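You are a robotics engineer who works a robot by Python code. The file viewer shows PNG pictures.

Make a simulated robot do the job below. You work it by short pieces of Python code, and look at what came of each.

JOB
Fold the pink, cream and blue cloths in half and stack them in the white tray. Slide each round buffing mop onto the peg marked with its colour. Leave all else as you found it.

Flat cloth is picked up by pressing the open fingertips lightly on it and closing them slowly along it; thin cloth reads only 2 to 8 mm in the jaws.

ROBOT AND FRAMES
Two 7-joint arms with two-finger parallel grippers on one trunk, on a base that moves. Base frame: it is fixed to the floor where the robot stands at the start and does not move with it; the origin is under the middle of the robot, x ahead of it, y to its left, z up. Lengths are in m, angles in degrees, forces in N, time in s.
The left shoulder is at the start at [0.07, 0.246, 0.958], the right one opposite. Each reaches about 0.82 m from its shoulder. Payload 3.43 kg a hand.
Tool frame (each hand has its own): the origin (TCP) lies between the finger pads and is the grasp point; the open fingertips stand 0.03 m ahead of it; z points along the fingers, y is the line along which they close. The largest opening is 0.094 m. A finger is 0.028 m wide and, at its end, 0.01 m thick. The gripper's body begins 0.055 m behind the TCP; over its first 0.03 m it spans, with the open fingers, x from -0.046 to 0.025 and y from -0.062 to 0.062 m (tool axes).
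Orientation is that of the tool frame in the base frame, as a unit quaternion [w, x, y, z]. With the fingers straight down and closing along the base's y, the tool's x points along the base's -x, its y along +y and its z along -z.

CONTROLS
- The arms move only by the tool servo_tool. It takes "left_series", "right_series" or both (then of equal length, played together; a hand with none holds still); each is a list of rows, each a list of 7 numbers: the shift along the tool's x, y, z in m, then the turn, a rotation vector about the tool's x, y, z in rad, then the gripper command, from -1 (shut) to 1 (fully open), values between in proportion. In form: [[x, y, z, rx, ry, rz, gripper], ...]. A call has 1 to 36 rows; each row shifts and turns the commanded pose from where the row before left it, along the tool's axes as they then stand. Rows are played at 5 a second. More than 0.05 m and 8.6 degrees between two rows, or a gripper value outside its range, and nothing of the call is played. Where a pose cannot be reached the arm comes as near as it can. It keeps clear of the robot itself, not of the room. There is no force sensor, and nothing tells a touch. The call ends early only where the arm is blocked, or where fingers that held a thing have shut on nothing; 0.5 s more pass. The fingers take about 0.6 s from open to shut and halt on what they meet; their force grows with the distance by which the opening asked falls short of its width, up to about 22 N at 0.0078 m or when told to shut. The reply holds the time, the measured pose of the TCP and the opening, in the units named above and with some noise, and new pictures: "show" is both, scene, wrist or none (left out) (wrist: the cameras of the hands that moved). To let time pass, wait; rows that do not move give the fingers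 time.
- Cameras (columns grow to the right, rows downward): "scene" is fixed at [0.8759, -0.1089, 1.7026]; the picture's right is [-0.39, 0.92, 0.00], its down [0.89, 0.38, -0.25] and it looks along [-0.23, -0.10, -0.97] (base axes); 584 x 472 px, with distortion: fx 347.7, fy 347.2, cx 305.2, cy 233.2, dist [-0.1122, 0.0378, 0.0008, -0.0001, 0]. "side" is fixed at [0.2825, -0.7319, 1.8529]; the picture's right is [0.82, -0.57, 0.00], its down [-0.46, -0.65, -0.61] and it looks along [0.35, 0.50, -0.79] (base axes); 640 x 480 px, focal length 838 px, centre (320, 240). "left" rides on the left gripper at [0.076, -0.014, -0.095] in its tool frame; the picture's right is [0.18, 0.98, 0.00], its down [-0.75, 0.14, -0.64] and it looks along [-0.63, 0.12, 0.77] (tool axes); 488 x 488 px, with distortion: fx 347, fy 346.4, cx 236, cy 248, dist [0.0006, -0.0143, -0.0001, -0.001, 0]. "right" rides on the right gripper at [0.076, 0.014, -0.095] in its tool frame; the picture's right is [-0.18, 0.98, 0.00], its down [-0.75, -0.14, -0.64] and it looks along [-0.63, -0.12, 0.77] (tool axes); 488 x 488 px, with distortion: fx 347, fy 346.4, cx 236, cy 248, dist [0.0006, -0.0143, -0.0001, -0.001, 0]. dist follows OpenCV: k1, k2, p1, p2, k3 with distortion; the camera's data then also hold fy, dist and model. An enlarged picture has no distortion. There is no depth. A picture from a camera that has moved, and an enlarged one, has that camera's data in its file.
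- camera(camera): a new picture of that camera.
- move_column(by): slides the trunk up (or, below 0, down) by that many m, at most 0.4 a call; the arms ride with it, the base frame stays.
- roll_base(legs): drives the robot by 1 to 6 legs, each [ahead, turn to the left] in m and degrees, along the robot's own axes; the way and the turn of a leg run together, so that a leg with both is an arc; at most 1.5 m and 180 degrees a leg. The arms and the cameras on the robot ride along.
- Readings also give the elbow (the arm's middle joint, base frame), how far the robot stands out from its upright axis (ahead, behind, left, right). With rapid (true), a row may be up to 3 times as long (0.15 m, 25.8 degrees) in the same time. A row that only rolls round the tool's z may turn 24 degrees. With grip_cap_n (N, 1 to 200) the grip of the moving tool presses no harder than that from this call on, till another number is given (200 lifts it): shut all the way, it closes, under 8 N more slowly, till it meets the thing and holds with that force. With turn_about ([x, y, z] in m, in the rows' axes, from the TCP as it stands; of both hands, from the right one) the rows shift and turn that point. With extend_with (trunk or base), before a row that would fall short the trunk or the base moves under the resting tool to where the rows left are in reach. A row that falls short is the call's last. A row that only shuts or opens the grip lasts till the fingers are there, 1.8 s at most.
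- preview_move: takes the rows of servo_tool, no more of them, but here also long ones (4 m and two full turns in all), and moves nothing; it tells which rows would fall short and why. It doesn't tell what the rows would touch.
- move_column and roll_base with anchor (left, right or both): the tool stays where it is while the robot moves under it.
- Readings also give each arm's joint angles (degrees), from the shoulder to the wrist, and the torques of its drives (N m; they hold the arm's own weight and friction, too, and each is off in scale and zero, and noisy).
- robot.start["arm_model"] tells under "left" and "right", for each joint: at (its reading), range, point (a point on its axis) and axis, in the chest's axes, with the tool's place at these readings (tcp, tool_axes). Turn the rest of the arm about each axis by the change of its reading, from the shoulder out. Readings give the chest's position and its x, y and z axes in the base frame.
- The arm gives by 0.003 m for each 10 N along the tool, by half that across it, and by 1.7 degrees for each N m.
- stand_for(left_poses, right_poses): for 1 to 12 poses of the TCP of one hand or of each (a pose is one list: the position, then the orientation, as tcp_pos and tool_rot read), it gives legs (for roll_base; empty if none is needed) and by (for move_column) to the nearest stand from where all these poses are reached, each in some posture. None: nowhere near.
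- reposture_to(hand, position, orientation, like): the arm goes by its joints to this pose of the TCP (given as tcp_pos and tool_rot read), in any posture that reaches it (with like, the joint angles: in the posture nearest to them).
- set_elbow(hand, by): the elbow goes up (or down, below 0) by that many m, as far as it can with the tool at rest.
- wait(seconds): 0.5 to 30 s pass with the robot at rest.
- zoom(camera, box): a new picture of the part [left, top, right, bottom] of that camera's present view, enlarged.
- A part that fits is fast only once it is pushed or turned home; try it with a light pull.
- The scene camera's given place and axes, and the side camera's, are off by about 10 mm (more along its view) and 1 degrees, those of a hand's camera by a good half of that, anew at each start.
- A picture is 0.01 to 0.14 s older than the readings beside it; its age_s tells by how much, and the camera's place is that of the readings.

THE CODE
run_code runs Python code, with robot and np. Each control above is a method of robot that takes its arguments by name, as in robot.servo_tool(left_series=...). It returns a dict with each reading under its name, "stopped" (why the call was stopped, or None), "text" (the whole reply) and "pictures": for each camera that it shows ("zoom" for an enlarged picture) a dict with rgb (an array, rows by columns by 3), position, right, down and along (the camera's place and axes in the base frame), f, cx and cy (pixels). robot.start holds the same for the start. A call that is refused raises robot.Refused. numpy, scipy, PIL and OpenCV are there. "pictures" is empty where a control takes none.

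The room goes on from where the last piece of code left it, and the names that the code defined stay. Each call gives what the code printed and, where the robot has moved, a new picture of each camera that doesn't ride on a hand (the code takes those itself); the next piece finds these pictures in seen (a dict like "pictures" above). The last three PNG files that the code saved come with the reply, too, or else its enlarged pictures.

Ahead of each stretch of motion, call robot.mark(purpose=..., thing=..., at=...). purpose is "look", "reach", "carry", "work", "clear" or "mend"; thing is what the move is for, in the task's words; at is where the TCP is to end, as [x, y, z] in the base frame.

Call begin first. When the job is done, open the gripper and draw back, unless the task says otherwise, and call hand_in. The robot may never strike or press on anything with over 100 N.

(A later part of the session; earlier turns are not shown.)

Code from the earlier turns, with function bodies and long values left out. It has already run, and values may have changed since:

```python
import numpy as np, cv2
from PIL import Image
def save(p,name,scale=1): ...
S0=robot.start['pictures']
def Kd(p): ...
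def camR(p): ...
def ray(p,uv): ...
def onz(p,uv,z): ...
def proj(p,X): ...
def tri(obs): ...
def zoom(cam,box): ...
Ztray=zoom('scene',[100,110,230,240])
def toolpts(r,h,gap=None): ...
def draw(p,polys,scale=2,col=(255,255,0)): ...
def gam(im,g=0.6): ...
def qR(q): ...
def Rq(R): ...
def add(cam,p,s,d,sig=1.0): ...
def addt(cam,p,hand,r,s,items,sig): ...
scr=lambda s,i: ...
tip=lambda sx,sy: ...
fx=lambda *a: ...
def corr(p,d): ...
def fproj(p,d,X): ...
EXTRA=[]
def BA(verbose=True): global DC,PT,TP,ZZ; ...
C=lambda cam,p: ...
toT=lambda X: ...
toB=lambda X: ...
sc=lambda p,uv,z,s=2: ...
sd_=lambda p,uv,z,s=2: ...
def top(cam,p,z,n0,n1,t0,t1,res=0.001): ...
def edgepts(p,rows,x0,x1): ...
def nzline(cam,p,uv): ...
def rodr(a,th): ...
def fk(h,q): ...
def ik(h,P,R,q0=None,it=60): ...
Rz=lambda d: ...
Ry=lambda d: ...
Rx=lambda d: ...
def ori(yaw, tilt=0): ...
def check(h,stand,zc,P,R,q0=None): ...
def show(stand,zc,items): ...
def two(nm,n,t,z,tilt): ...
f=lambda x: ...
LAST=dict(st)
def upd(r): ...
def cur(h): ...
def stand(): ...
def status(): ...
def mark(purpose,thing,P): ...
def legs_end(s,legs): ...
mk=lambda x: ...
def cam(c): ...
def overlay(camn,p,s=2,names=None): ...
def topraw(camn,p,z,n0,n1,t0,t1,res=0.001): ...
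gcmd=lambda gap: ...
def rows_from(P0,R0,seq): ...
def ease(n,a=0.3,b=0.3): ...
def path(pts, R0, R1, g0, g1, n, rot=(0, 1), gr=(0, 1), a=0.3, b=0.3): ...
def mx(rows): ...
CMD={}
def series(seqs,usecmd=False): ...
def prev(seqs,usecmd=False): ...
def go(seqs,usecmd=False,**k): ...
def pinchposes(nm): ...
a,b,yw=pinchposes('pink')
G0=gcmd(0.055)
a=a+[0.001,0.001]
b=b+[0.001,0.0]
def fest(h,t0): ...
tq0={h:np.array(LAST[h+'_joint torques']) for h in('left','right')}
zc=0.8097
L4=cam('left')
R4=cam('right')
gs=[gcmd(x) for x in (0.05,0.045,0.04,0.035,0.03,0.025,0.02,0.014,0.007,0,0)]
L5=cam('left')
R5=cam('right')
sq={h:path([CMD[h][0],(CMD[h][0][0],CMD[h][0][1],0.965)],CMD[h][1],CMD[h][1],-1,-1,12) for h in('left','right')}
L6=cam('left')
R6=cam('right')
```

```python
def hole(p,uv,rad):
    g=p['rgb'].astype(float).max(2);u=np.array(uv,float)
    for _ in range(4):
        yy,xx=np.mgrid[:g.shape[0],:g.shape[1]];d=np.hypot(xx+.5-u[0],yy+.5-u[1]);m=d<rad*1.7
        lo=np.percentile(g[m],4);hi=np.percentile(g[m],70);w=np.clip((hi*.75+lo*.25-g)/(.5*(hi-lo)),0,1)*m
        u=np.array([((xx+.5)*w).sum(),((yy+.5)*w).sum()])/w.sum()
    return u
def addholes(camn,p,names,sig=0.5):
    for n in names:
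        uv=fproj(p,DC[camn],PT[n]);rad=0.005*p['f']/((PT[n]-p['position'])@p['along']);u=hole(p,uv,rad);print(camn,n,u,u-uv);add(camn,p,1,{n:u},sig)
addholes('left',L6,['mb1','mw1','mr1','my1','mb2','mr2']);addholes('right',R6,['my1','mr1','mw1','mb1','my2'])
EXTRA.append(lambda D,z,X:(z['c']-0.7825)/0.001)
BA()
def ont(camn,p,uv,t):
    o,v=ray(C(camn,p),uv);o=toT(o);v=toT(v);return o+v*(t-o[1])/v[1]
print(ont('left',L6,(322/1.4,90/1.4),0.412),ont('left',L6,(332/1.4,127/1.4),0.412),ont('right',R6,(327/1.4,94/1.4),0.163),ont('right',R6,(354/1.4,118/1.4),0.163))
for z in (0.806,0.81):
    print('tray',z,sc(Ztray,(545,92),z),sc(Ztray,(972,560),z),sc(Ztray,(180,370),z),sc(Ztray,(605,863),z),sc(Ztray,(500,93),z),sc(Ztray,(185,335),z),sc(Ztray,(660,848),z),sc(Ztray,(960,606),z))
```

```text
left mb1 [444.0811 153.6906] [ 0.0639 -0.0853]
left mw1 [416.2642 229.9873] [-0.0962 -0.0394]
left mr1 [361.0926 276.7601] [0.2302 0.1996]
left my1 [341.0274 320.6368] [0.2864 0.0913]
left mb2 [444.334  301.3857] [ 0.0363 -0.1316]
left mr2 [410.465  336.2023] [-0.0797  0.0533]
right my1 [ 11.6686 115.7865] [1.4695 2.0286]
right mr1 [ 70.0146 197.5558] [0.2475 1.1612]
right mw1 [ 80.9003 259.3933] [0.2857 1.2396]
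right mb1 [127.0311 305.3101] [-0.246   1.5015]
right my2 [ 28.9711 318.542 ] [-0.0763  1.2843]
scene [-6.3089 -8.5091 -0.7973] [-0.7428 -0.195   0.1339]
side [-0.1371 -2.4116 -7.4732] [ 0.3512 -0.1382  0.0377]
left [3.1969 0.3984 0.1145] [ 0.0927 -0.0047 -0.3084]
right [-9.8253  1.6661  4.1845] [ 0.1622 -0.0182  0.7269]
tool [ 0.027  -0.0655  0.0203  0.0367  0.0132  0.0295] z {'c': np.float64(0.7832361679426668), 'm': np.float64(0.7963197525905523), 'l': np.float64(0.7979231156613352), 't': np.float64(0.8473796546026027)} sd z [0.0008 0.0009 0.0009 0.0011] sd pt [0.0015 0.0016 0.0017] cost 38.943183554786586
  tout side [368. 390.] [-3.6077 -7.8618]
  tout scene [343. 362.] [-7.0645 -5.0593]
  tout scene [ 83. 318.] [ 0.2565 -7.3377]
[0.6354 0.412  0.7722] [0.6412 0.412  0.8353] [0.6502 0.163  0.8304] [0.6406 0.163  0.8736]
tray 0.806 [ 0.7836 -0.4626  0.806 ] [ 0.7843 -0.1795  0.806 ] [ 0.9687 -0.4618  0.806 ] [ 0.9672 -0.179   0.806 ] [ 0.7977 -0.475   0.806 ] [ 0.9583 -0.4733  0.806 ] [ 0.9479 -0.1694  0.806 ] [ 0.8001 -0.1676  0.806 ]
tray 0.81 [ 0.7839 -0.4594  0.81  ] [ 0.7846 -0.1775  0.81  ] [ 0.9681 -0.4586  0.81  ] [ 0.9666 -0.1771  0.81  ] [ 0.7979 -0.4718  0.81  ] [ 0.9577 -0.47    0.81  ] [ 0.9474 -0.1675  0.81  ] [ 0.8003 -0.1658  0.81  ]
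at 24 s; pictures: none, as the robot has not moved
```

```python
mark('carry','pink cloth',(0.825,-0.214,0.823))
r=upd(robot.roll_base(legs=[[0,-34]]));status()
def pairstate():
    (PL,RL),(PR,RR)=cur('left'),cur('right');FL=PL+0.03*RL[:,2];FR=PR+0.03*RR[:,2];d=FL-FR
    return (FL+FR)/2,np.degrees(np.arctan2(-d[0],d[1])),np.linalg.norm(d[:2])
def pairpose(c,yaw,tilt,sep):
    o={}
    for h,s in(('left',1),('right',-1)):
        R=Rz(yaw)@ori(-90*s,tilt);o[h]=(np.array(c)+Rz(yaw)@np.array([0,s*sep/2,0])-0.03*R[:,2],R)
    return o
def pairpath(pts,y0,y1,k0,k1,s0,s1,g0,g1,n,a=.3,b=.3,rot=(0,1),tl=(0,1),gr=(0,1)):
    base=path(pts,np.eye(3),np.eye(3),0,1,n,a=a,b=b);sq={'left':[],'right':[]}
    f=lambda s,w:float(np.clip((s-w[0])/(w[1]-w[0]),0,1))
    for P,_,s in base:
        o=pairpose(P,y0+(y1-y0)*f(s,rot),k0+(k1-k0)*f(s,tl),s0+(s1-s0)*s)
        for h in sq: sq[h].append((o[h][0],o[h][1],g0+(g1-g0)*f(s,gr)))
    return sq
def cat(*ss): return {h:sum([s[h] for s in ss],[]) for h in ss[0]}
c,y0,sep=pairstate();print(c,y0,sep)
TC=-0.3185;FLOOR=0.784
F0=np.array([0.938,TC,FLOOR+0.122])
sq=pairpath([c,(0.76,-0.22,0.97),(0.83,TC,0.975),(0.93,TC,0.96),F0],y0,0,0,28,sep,sep,-1,-1,20,a=.25,b=.45,rot=(0,.7),tl=(.2,.95))
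for i in range(0,20,2): print(sq['left'][i][0],sq['right'][i][0])
prev(sq)
```

```text
t 26.6 stand [  0.2598  -0.0501 -15.67     0.9586]
left [0.8245 0.1101 0.9645] z-axis [ 0.003 -0.003 -1.   ] yaw -123.3 gap 0.0025 [160.4, 34.2, 21.6, 92.3, -8.7, -97.6, -58.5] [11.88, -3.2, 7.18, -5.45, -0.05, -0.31, -0.12]
right [ 0.7105 -0.0659  0.9647] z-axis [ 0.003 -0.    -1.   ] yaw 56.7 gap 0.002 [126.1, -3.2, 79.9, 70.0, -15.5, -112.3, 35.0] [11.06, 4.13, 6.24, -4.99, 0.03, -0.07, -0.03]
[0.7675 0.022  0.9346] -32.95149325495519 0.2095836765237657
[0.8239 0.1069 0.9651] [ 0.711  -0.0697  0.9651]
[0.819  0.0825 0.969 ] [ 0.7151 -0.0996  0.969 ]
[0.8112 0.0329 0.9765] [ 0.7263 -0.1587  0.9765]
[ 0.8042 -0.0293  0.9848] [ 0.7441 -0.2301  0.9848]
[ 0.8061 -0.092   0.991 ] [ 0.7718 -0.2988  0.991 ]
[ 0.8221 -0.1516  0.9927] [ 0.8142 -0.361   0.9927]
[ 0.8597 -0.193   0.9858] [ 0.8597 -0.4025  0.9858]
[ 0.897  -0.2099  0.9694] [ 0.897  -0.4195  0.9694]
[ 0.918  -0.2135  0.9485] [ 0.918  -0.4231  0.9485]
[ 0.9236 -0.2137  0.9344] [ 0.9236 -0.4233  0.9344]
{'left_series': (np.float64(0.0316), np.float64(4.6), 20), 'right_series': (np.float64(0.0379), np.float64(4.6), 20)}
every row is in reach
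at 27 s; pictures: scene, side
```

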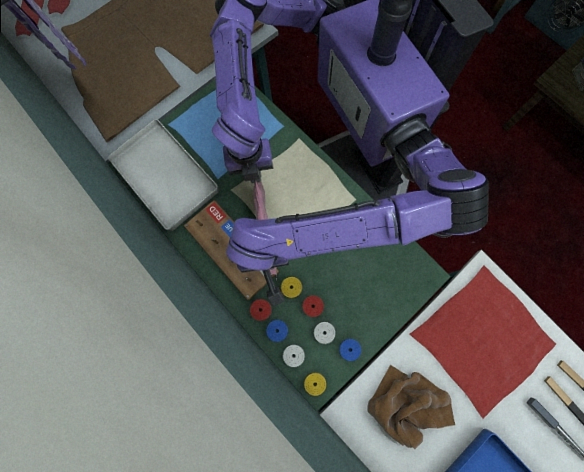

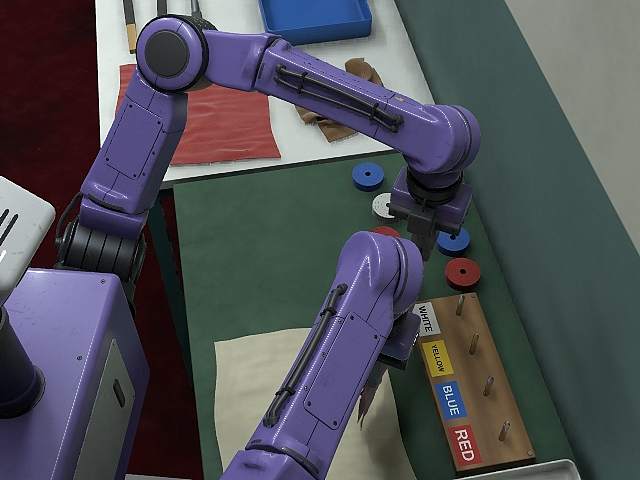

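```python
L7=cam('left');R7=cam('right');D7=zoom('side',[320,350,430,440])
save(overlay('left',L7,2,['tW','tY','tB','tR','sW','sR','mr2','mb2','my1','lW1','lW2','lW3','lW4']),'a.png');save(R7,'b.png',2);save(D7,'c.png',1.5)
```

```text
at 27 s; pictures: a.png, b.png, c.png
```

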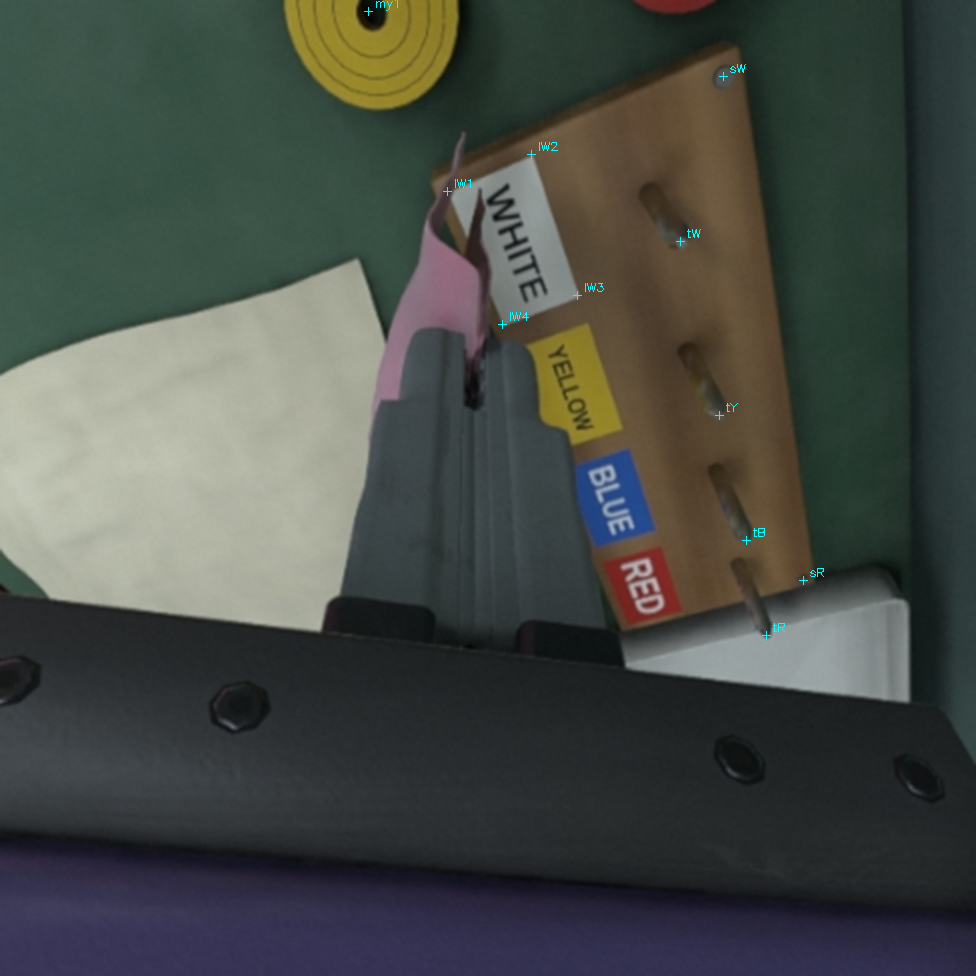

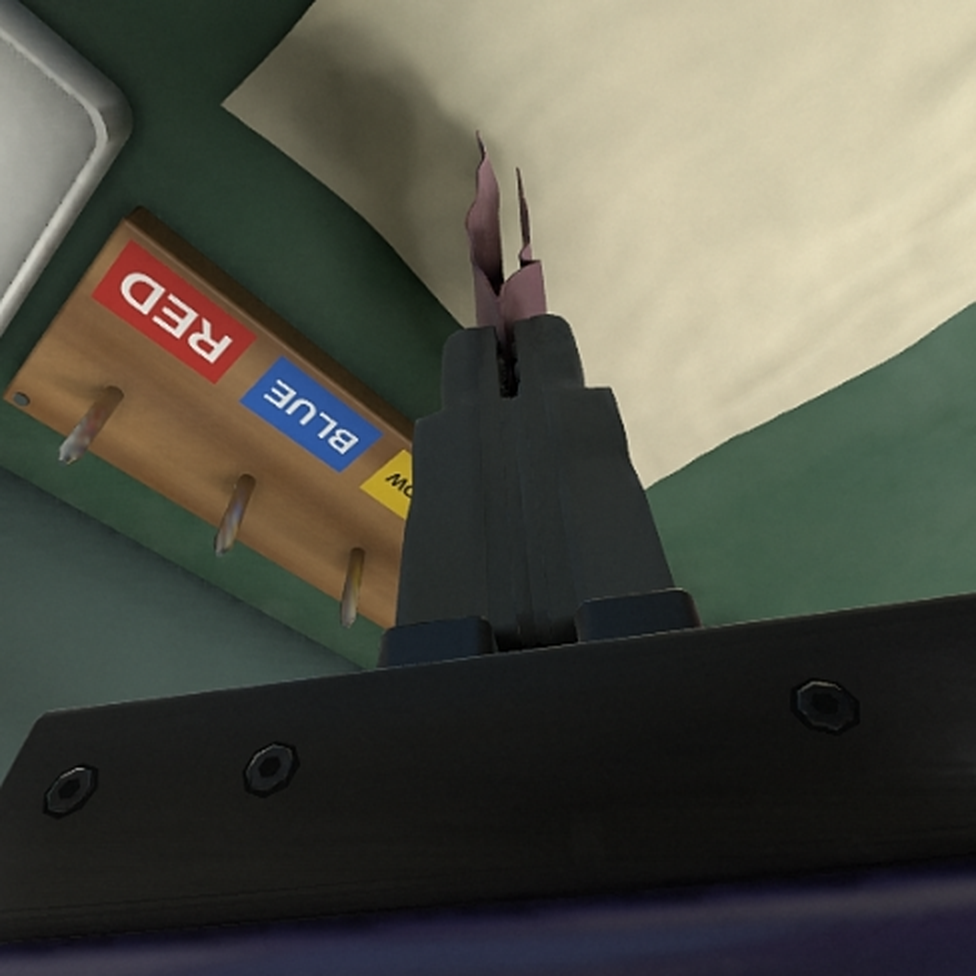

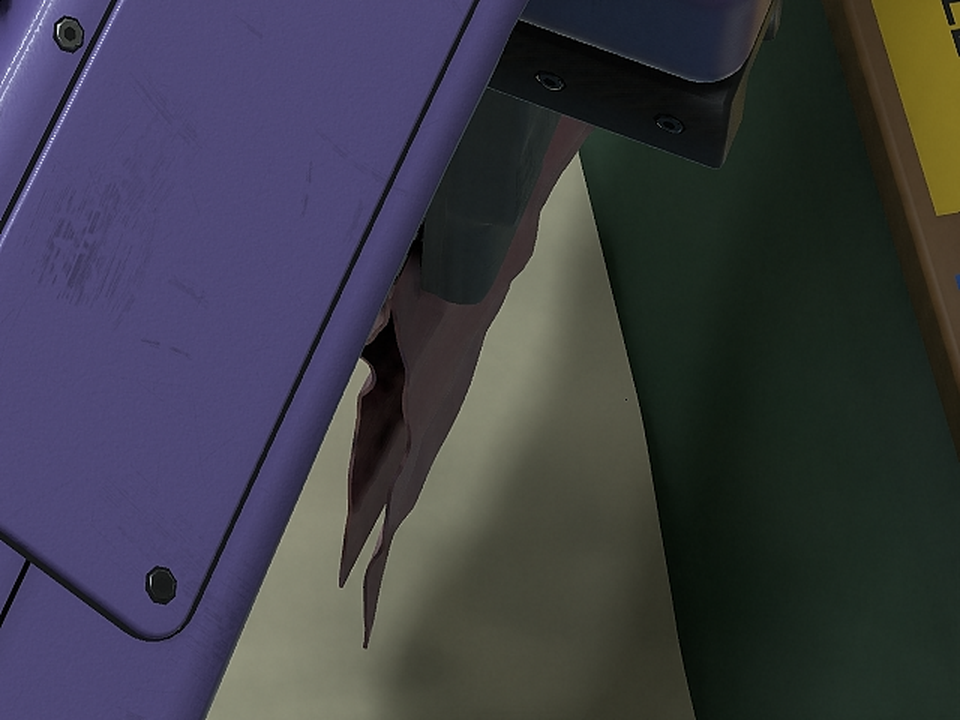

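```python
for u,v in(((478,131),(365,648)),((518,167),(341,587))):
    X,e=tri([(C('right',R7),np.array(u)/2),(C('side',D7),np.array(v)/1.5)]);print(toT(X),e)
mark('carry','pink cloth',(0.825,-0.214,0.823))
r=go(sq)
L8=cam('left');R8=cam('right');save(np.hstack([L8['rgb'],R8['rgb']]),'a.png',1.4);save(zoom('scene',[70,70,250,250]),'b.png',1.6)
```

```text
[ 0.6988 -0.0876  0.8299] [0.00032620271969344524, 0.0003262027196931205]
[ 0.6997 -0.0674  0.8107] [0.00023180688023243754, 0.0002318068802323001]
left at [ 0.9239 -0.2142  0.9329] err mm [-0.1 -0.5  0.4] deg [ 0.14  0.14 -0.17] gap 0.0025 tq [16.29, 4.93, 0.18, -7.01, -0.2, -0.13, -0.15]
right at [ 0.9239 -0.4232  0.932 ] err mm [-0.1  0.1 -0.5] deg [0.13 0.08 0.25] gap 0.0021 tq [15.37, 0.83, 6.54, 0.34, -0.24, 0.28, -0.07]
at 32 s; pictures: scene, side, a.png, b.png
```

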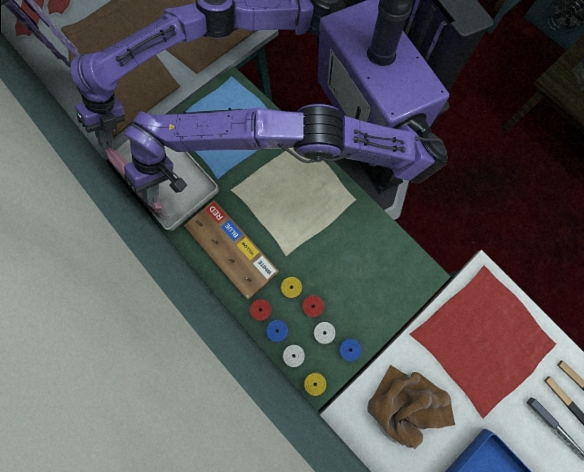

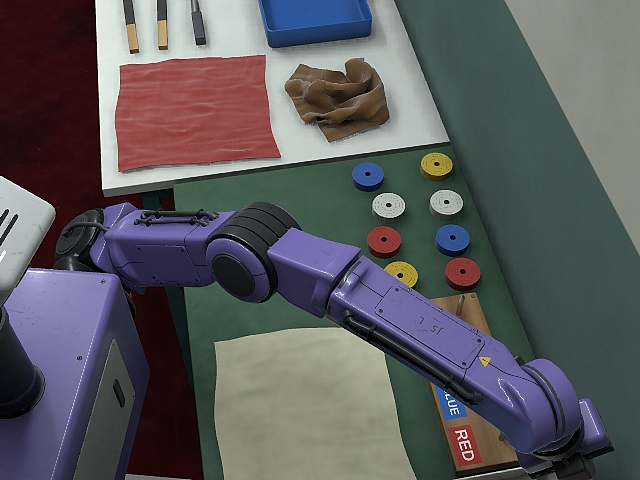

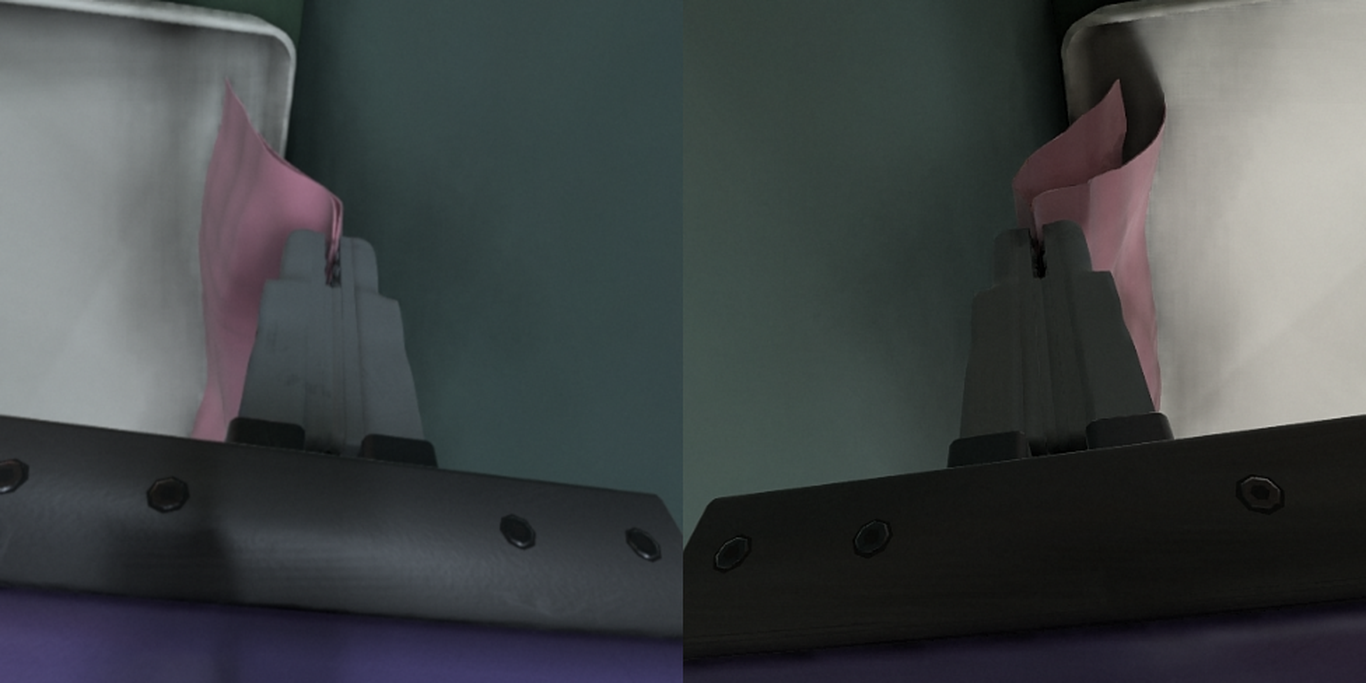

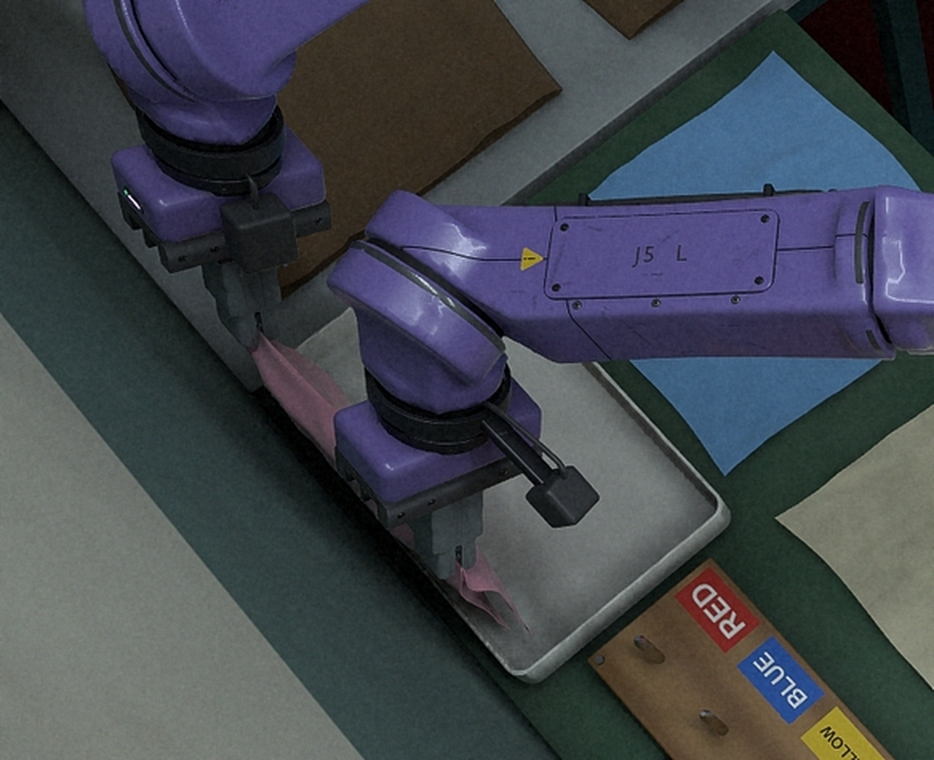

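```python
S8=zoom('scene',[125,165,195,235]);save(gam(S8['rgb'],.7),'a.png',1.8)
ZL=zoom('left',[120,30,280,190]);ZR=zoom('right',[210,30,370,190]);save(np.hstack([gam(ZL['rgb'],.8),gam(ZR['rgb'],.8)]),'b.png',1.4)
print(toT(onz(C('left',L8),(228/1.4,80/1.4),0.785)),toT(onz(C('left',L8),(228/1.4,80/1.4),0.80)))
print(toT(onz(C('right',R8),(436/1.4,80/1.4),0.80)),toT(onz(C('right',R8),(480/1.4,95/1.4),0.785)))
```

```text
[ 0.9502 -0.1916  0.785 ] [ 0.945 -0.188  0.8  ]
[ 0.95   -0.4455  0.8   ] [ 0.9361 -0.4345  0.785 ]
at 32 s; pictures: a.png, b.png
```

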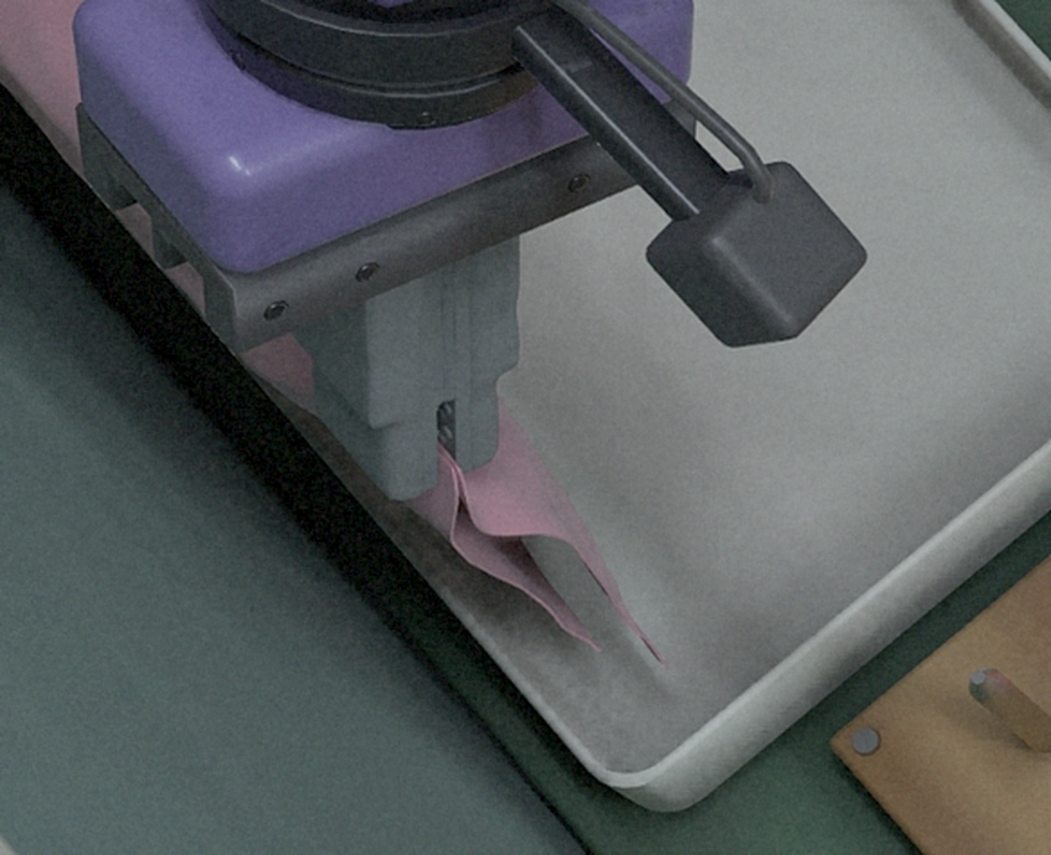

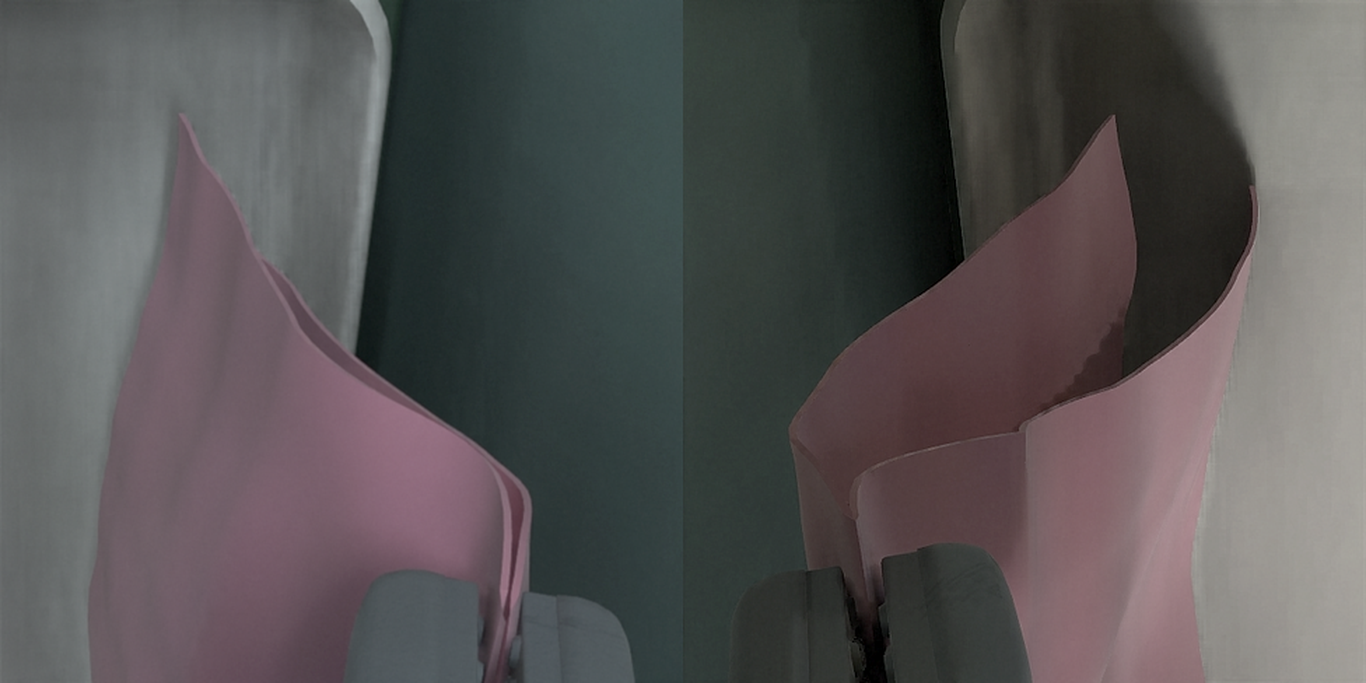

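```python
for uv in((663,662),(600,650)):
    X,e=tri([(C('scene',S8),np.array(uv)/1.8),(C('left',ZL),np.array((181,114))/1.4)]);print(toT(X),e)
    for z in(0.785,0.795,0.805): print('   ',sc(S8,uv,z,1.8))
print(pairstate())
for uv in ((290,60),(285,150)): print('rim L',toT(onz(C('left',L8),np.array(uv)/1.4,0.808)))
print('rim R',toT(onz(C('right',R8),np.array((1064-683,60))/1.4,0.808)),toT(onz(C('right',R8),np.array((1200-683,5))/1.4,0.808)),toT(onz(C('left',L8),np.array((200,8))/1.4,0.808)))
```

```text
[ 0.94   -0.1848  0.814 ] [0.0004507791460087527, 0.0004507791460089655]
    [ 0.9436 -0.1994  0.785 ]
    [ 0.9425 -0.1945  0.795 ]
    [ 0.9413 -0.1896  0.805 ]
[ 0.9428 -0.1874  0.8222] [0.007105242061695758, 0.007105242061695912]
    [ 0.9526 -0.2118  0.785 ]
    [ 0.9514 -0.2067  0.795 ]
    [ 0.9502 -0.2017  0.805 ]
(array([ 0.9379, -0.3186,  0.9059]), np.float64(0.0096646510668207), np.float64(0.20893562336842877))
rim L [ 0.9676 -0.1768  0.808 ]
rim L [ 0.9705 -0.213   0.808 ]
rim R [ 0.9695 -0.4565  0.808 ] [ 0.9178 -0.4685  0.808 ] [ 0.9306 -0.1636  0.808 ]
at 32 s; pictures: none, as the robot has not moved
```

```python
F1=np.array([0.832,TC,0.797])
mark('carry','pink cloth',(0.818,-0.214,0.823))
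sq=pairpath([F0,(0.868,TC,0.874),F1],0,0,28,28,sep,sep,-1,-1,13,a=.25,b=.3)
r=go(sq,True)
L9=cam('left');R9=cam('right');save(np.hstack([L9['rgb'],R9['rgb']]),'a.png',1.4);save(zoom('scene',[95,105,235,245]),'b.png',1.6)
```

```text
left at [ 0.8181 -0.2136  0.8229] err mm [ 0.2  0.1 -0.6] deg [ 0.1   0.13 -0.02] gap 0.0025 tq [13.66, 5.91, 1.76, -6.53, -0.1, -0.4, -0.09]
right at [ 0.8177 -0.4231  0.8225] err mm [-0.2  0.2 -1. ] deg [0.19 0.17 0.27] gap 0.0021 tq [13.0, 1.1, 8.72, 0.4, -0.37, 0.15, -0.04]
at 35 s; pictures: scene, side, a.png, b.png
```

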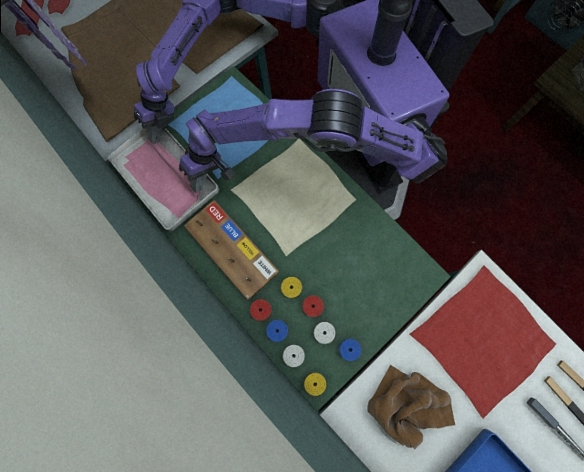

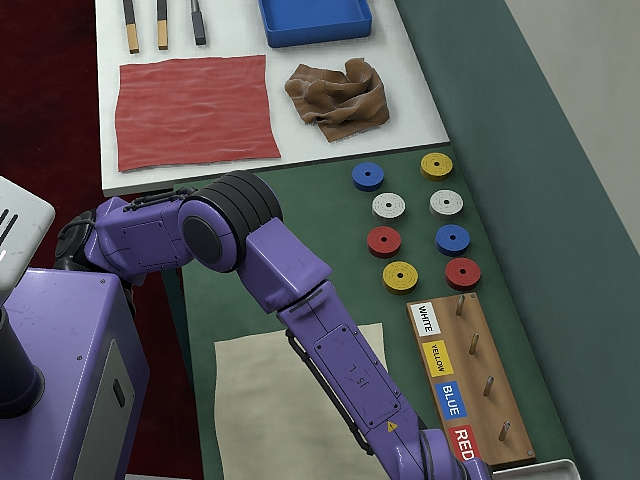

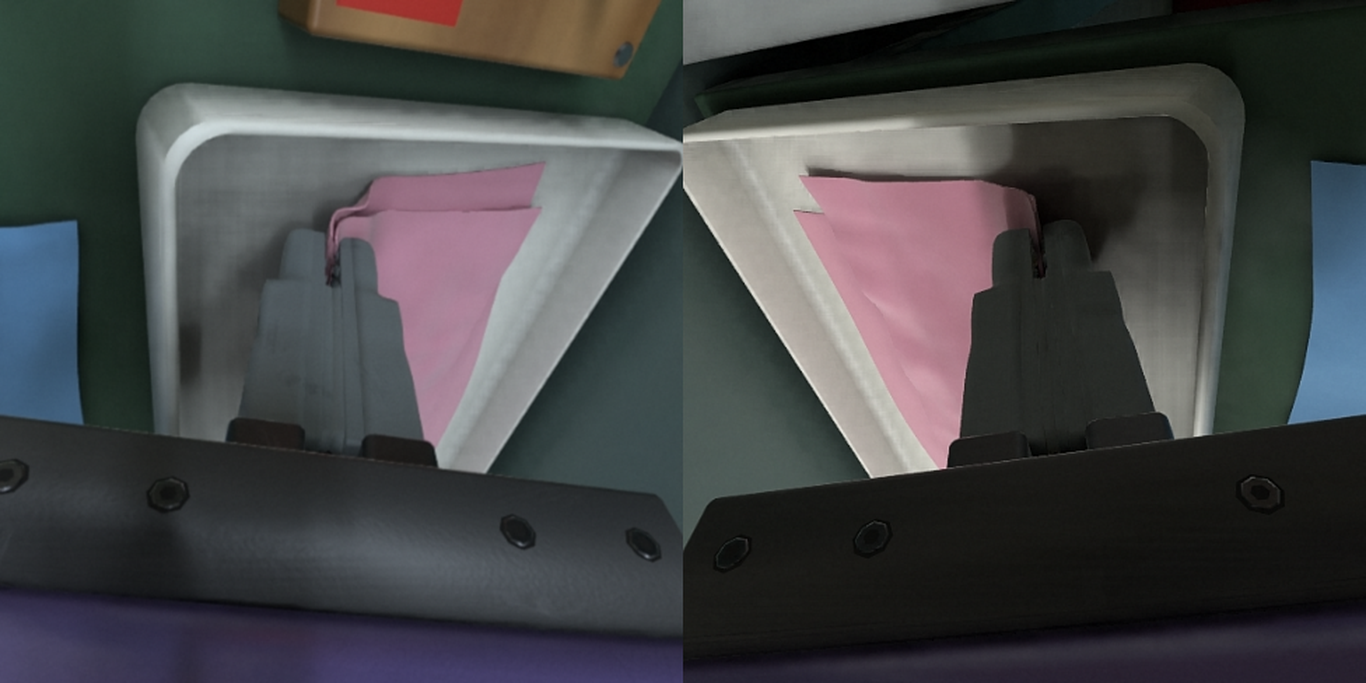

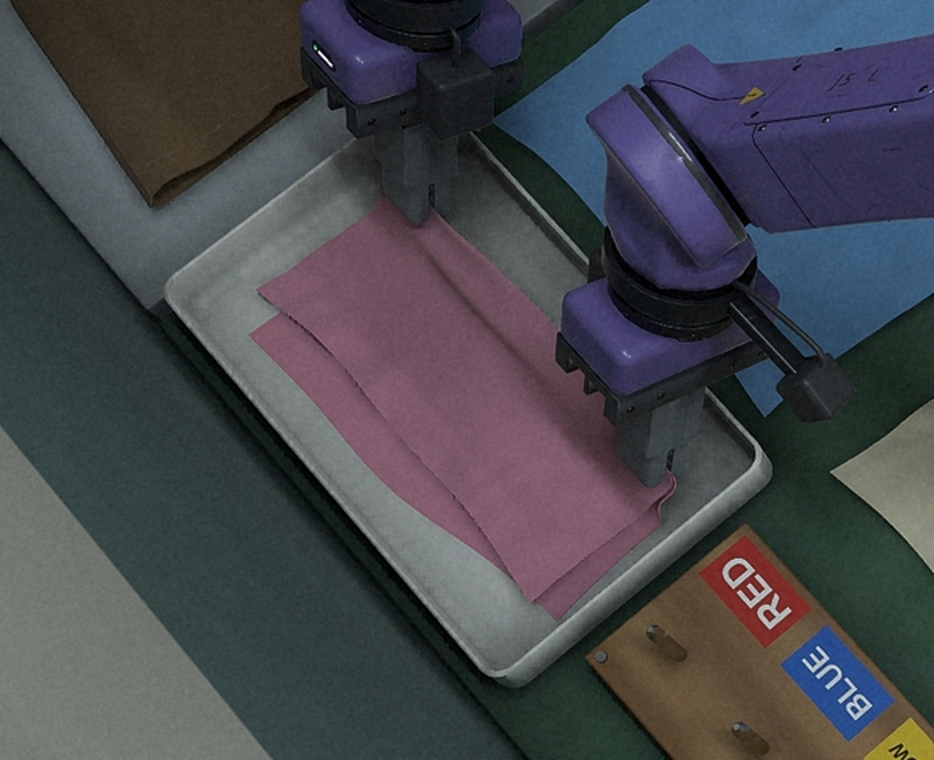

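```python
def rotabout(P,deg):
    s=stand();c=np.array([s[0],s[1],0]);return c+Rz(deg)@(np.array(P,float)-c)
def pinchpair(nm,dn=0.001,dt=0.001):
    a,b,yw=pinchposes(nm);return np.array([(a[0]+b[0])/2+dn,(a[1]+b[1])/2+dt,0]),yw,float(np.linalg.norm(a-b))
cc,yc,sepc=pinchpair('cream');print(cc,yc,sepc)
DT=18
tgt=rotabout(cc+[0,0,0.835],-DT)
ax=np.array([-np.sin(np.radians(28)),0,np.cos(np.radians(28))])
F2=F1+0.012*ax
s1=pairpath([F1,F2],0,0,28,28,sep,sep,-1,gcmd(0.02),3,a=.9,b=0,gr=(0,.35))
s2=pairpath([F2,F2+0.09*ax,(0.70,-0.27,0.89),tgt],0,yc-DT,28,0,sep,sepc,gcmd(0.02),G0,15,a=.3,b=.3,rot=(.2,1),tl=(.15,.9),gr=(.2,.7))
sq=cat(s1,s2);prev(sq,True)
mark('clear','pink cloth',sq['left'][-1][0])
r=go(sq,True);status()
S10=zoom('scene',[95,105,235,245]);save(S10,'b.png',1.6)
```

```text
[ 0.6419 -0.012   0.    ] -3.338470543763982 0.21035698823666418
{'left_series': (np.float64(0.0262), np.float64(4.3), 18), 'right_series': (np.float64(0.0319), np.float64(4.3), 18)}
every row is in reach
left at [ 0.6732 -0.0343  0.865 ] err mm [-0.2 -0.3  0. ] deg [ 0.    0.   -0.06] gap 0.0546 tq [10.14, 0.48, 6.66, -5.01, 0.06, -0.22, -0.1]
right at [ 0.5963 -0.2296  0.8647] err mm [-0.6  0.3 -0.3] deg [ 0.08 -0.08  0.2 ] gap 0.0552 tq [9.08, 0.19, 7.97, -3.61, 0.04, 0.06, -0.07]
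t 39.4 stand [  0.2598  -0.0506 -15.6583   0.958 ]
left [ 0.6732 -0.0343  0.865 ] z-axis [ 0.  0. -1.] yaw -111.4 gap 0.0546 [155.4, 28.5, 39.8, 121.6, -21.7, -74.1, -20.0] [10.14, 0.48, 6.66, -5.01, 0.06, -0.22, -0.1]
right [ 0.5963 -0.2296  0.8647] z-axis [ 0.001  0.001 -1.   ] yaw 68.9 gap 0.0552 [117.0, 39.3, 81.1, 121.8, -35.0, -104.5, 28.6] [9.08, 0.19, 7.97, -3.61, 0.04, 0.06, -0.07]
at 39 s; pictures: scene, side, b.png
```

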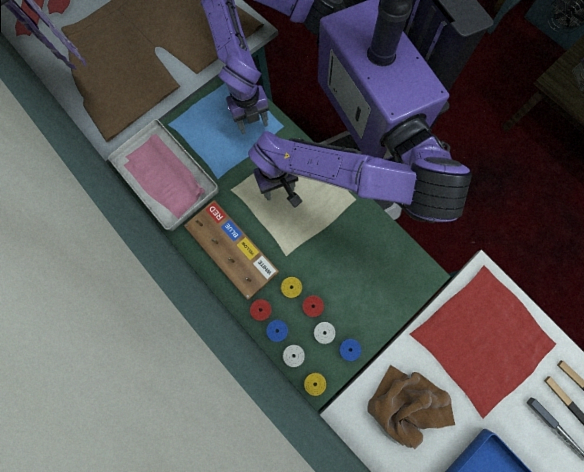

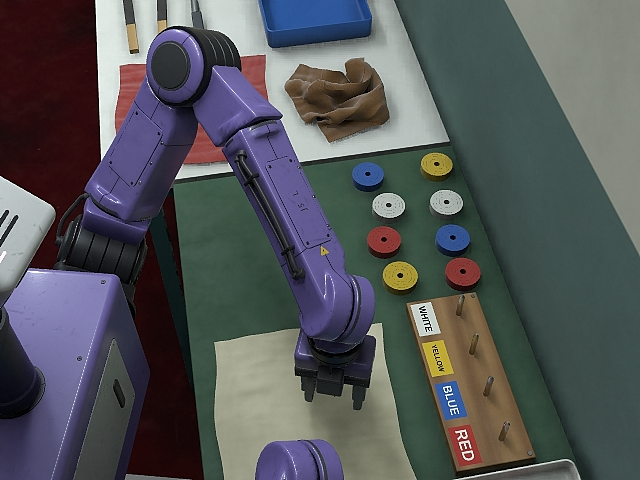

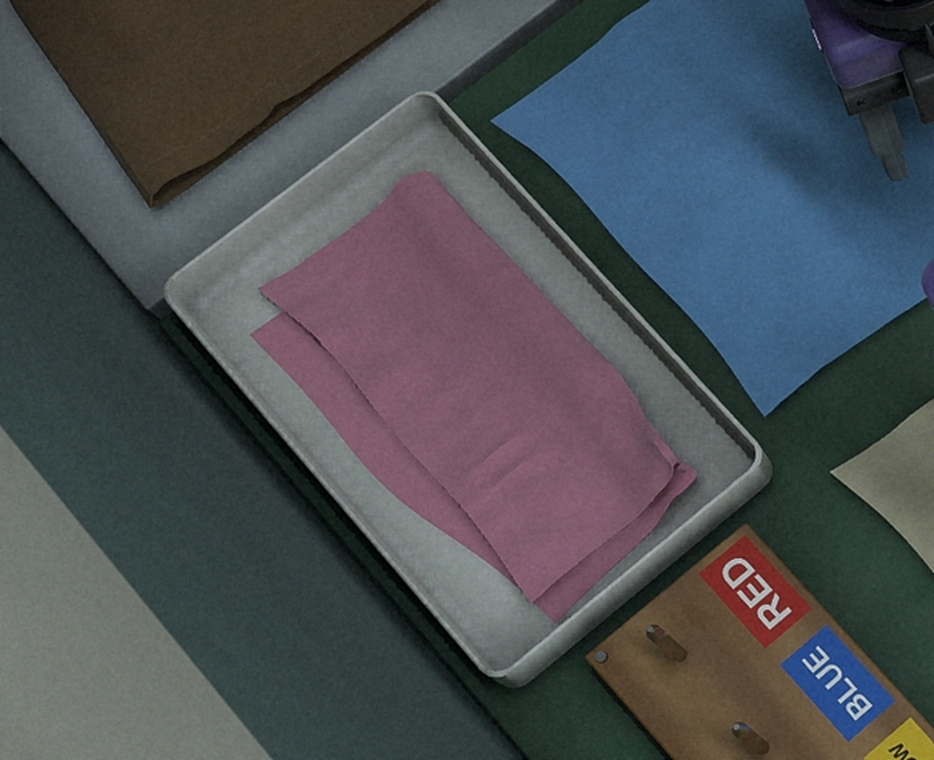

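```python
S10b=zoom('scene',[110,120,220,230])
im=top('scene',S10b,0.787,0.775,0.974,-0.48,-0.155,0.0003);save(gam(im,.8),'a.png')
for uv in((259,290),(250,332),(532,600),(556,622),(428,171),(697,473)): print(sc(S10,uv,0.787,1.6))
save(gam(zoom('scene',[165,165,215,225])['rgb'],.7),'b.png',1.5)
```

```text
[ 0.9298 -0.4492  0.787 ]
[ 0.9484 -0.4318  0.787 ]
[ 0.928  -0.2012  0.787 ]
[ 0.926  -0.1827  0.787 ]
[ 0.8158 -0.4443  0.787 ]
[ 0.8177 -0.1976  0.787 ]
at 39 s; pictures: a.png, b.png
```

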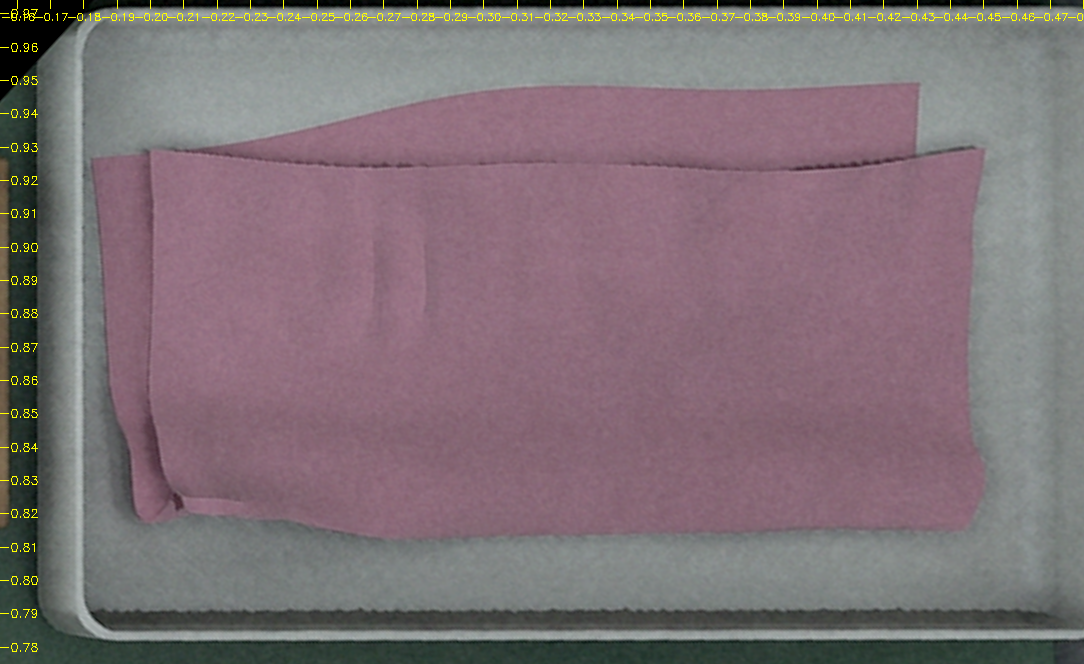

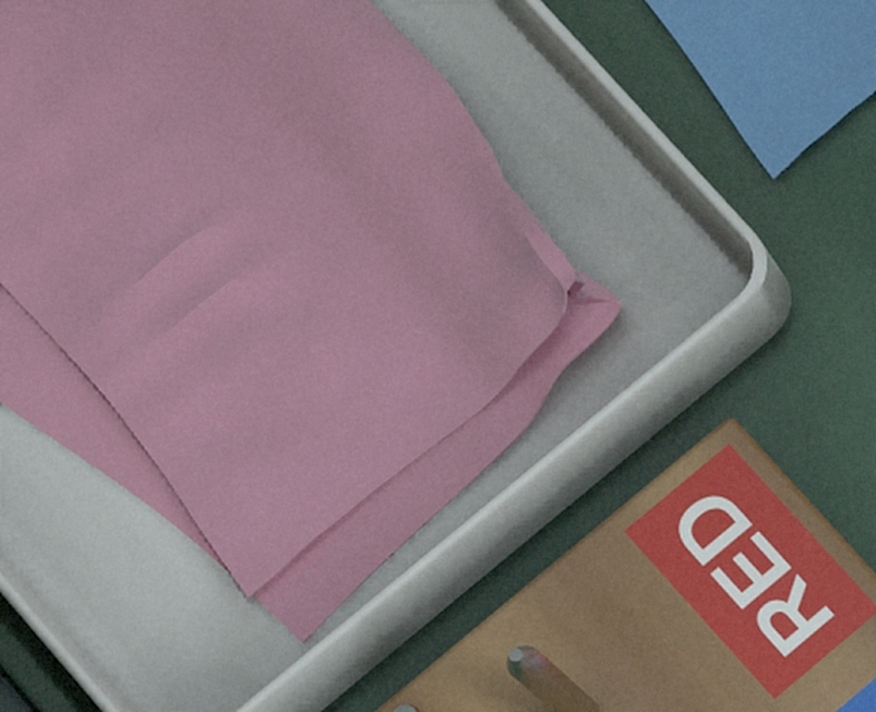

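```python
for k in('cPNL','cPFL','cPNR','cPFR'): print(k,toT(PT[k]))
print('after pinch: FL',toT(onz(C('left',L5),(660/1.4,294/1.4),0.783)),'NR',sc(S0['scene'],(374.5,222),0.783,1),'FR',sc(S0['scene'],(311,265),0.783,1),'FL',sc(S0['scene'],(377,334.5),0.783,1),'NL',sd_(S0['side'],(210.5,187),0.783,1),'NR',sd_(S0['side'],(215,309),0.783,1))
for pts in ([(860,500),(860,478),(1020,432),(1120,385),(1240,275),(1253,188)],[(850,520),(790,428),(845,350),(1060,190),(1113,115)]):
    print(np.array([ont('right',ZR,((u-683)/1.4,v/1.4),-0.443) for u,v in pts]))
def crop(p,box,s): 
    return np.array(Image.fromarray(p['rgb']).crop(box).resize(((box[2]-box[0])*s,(box[3]-box[1])*s),Image.BICUBIC))
save(gam(np.hstack([crop(L5,(90,110,320,320),3),crop(R5,(160,110,390,320),3)]),.8),'a.png')
save(gam(np.hstack([crop(L9,(200,100,400,300),3),crop(R9,(70,100,270,300),3)]),.8),'b.png')
```

```text
cPNL [0.5137 0.4107 0.7834]
cPFL [0.7662 0.4131 0.7848]
cPNR [0.5181 0.1613 0.7826]
cPFR [0.7709 0.1639 0.7835]
after pinch: FL [0.7439 0.4118 0.783 ] NR [0.5312 0.1934 0.783 ] FR [0.7413 0.1619 0.783 ] FL [0.7397 0.4107 0.783 ] NL [0.5478 0.4214 0.783 ] NR [0.5285 0.1714 0.783 ]
[[ 0.9385 -0.443   0.906 ]
 [ 0.9405 -0.443   0.9019]
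 [ 0.929  -0.443   0.8921]
 [ 0.9231 -0.443   0.8818]
 [ 0.9193 -0.443   0.8542]
 [ 0.9252 -0.443   0.8256]]
[[ 0.9377 -0.443   0.9097]
 [ 0.9529 -0.443   0.8917]
 [ 0.9563 -0.443   0.8723]
 [ 0.9504 -0.443   0.8213]
 [ 0.9543 -0.443   0.7879]]
at 39 s; pictures: a.png, b.png
```

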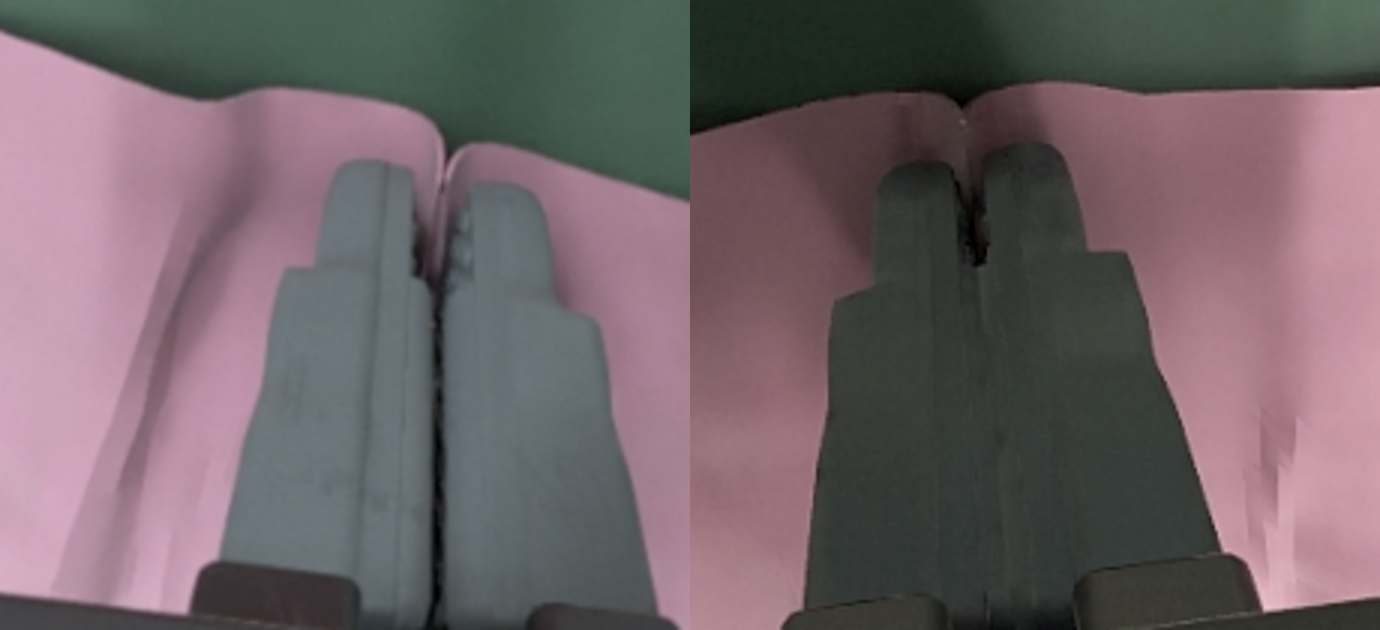

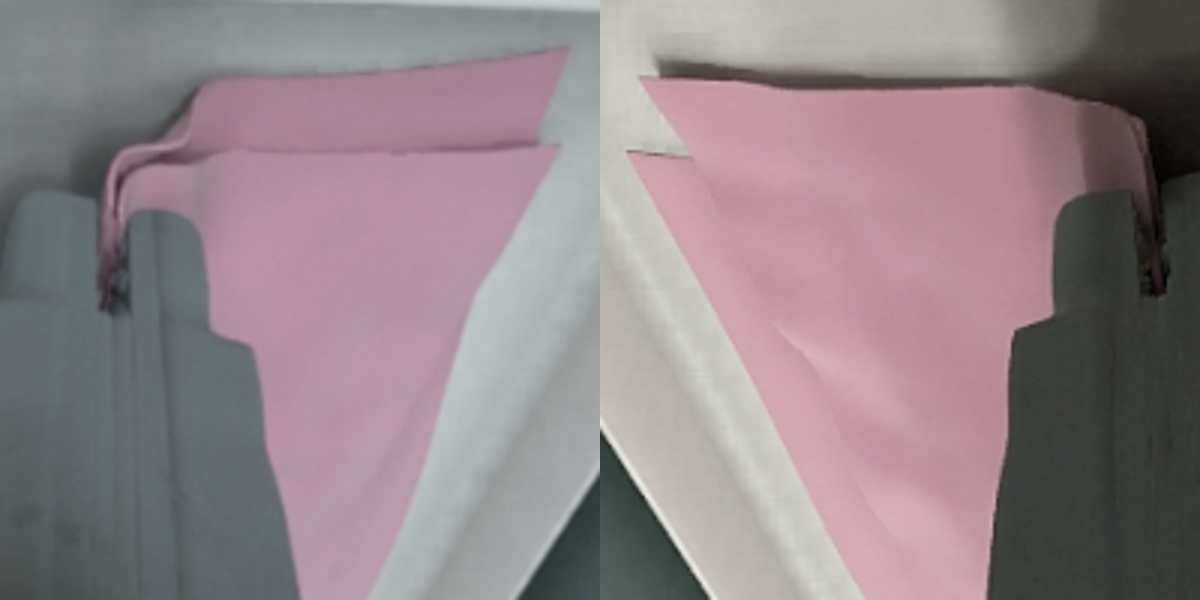

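```python
def clothpinch(L,off=-0.0105,half=0.104):
    P={k:toT(PT['c'+L+k]) for k in('NL','FL','NR','FR')}
    ml=(P['NL']+P['FL'])/2;mr=(P['NR']+P['FR'])/2;d=ml-mr;yaw=np.degrees(np.arctan2(-d[0],d[1]))
    c=(ml+mr)/2+Rz(yaw)@np.array([off-0.001,0.003,0]);c[2]=0;return c,yaw,2*half
cc,yc,sepc=clothpinch('C');print(cc,yc,sepc,clothpinch('P',0),clothpinch('B'))
G1=gcmd(0.046)
mark('reach','cream cloth',cc+[0.006,0.104,0.812])
r=upd(robot.roll_base(legs=[[0,DT]]))
c,y0,sep=pairstate();print(c,y0,sep,stand())
def press_seq(c,y0,sep,cc,yc,sepc,g0,g1,n=8):
    sq=pairpath([c,(cc[0],cc[1],0.81),(cc[0],cc[1],0.7793)],y0,yc,0,0,sep,sepc,g0,g1,n,a=.2,b=.7,rot=(0,.6),gr=(0,.4))
    sq['right']=[(P-np.array([0,0,0.0006]),R,g) for P,R,g in sq['right']];return sq
sq=press_seq(c,y0,sep,cc,yc,sepc,G0,G1)
r=go(sq)
L11=cam('left');R11=cam('right');save(np.hstack([L11['rgb'],R11['rgb']]),'a.png',1.4)
```

```text
[ 0.6313 -0.015   0.    ] -2.311256506321173 0.208 (array([0.6412, 0.2902, 0.    ]), np.float64(1.0451748497659923), 0.208) (array([ 0.6312, -0.3204,  0.    ]), np.float64(0.17174016427841468), 0.208)
[ 0.6419 -0.0121  0.8348] -3.452716421230316 0.20972318903085527 (np.float64(0.25987821047819704), np.float64(-0.050698774330844826), np.float64(2.3539942581366318), np.float64(0.958))
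left at [0.6356 0.0892 0.8118] err mm [0.  0.3 2.5] deg [ 0.1  -0.06 -0.16] gap 0.0463 tq [8.63, 0.03, 5.01, -4.16, 0.1, -0.16, -0.16]
right at [ 0.6273 -0.1184  0.8112] err mm [0.2 0.5 2.5] deg [ 0.1  -0.06 -0.06] gap 0.0452 tq [7.88, -0.19, 5.97, -1.34, 0.1, 0.17, -0.08]
at 43 s; pictures: scene, side, a.png
```

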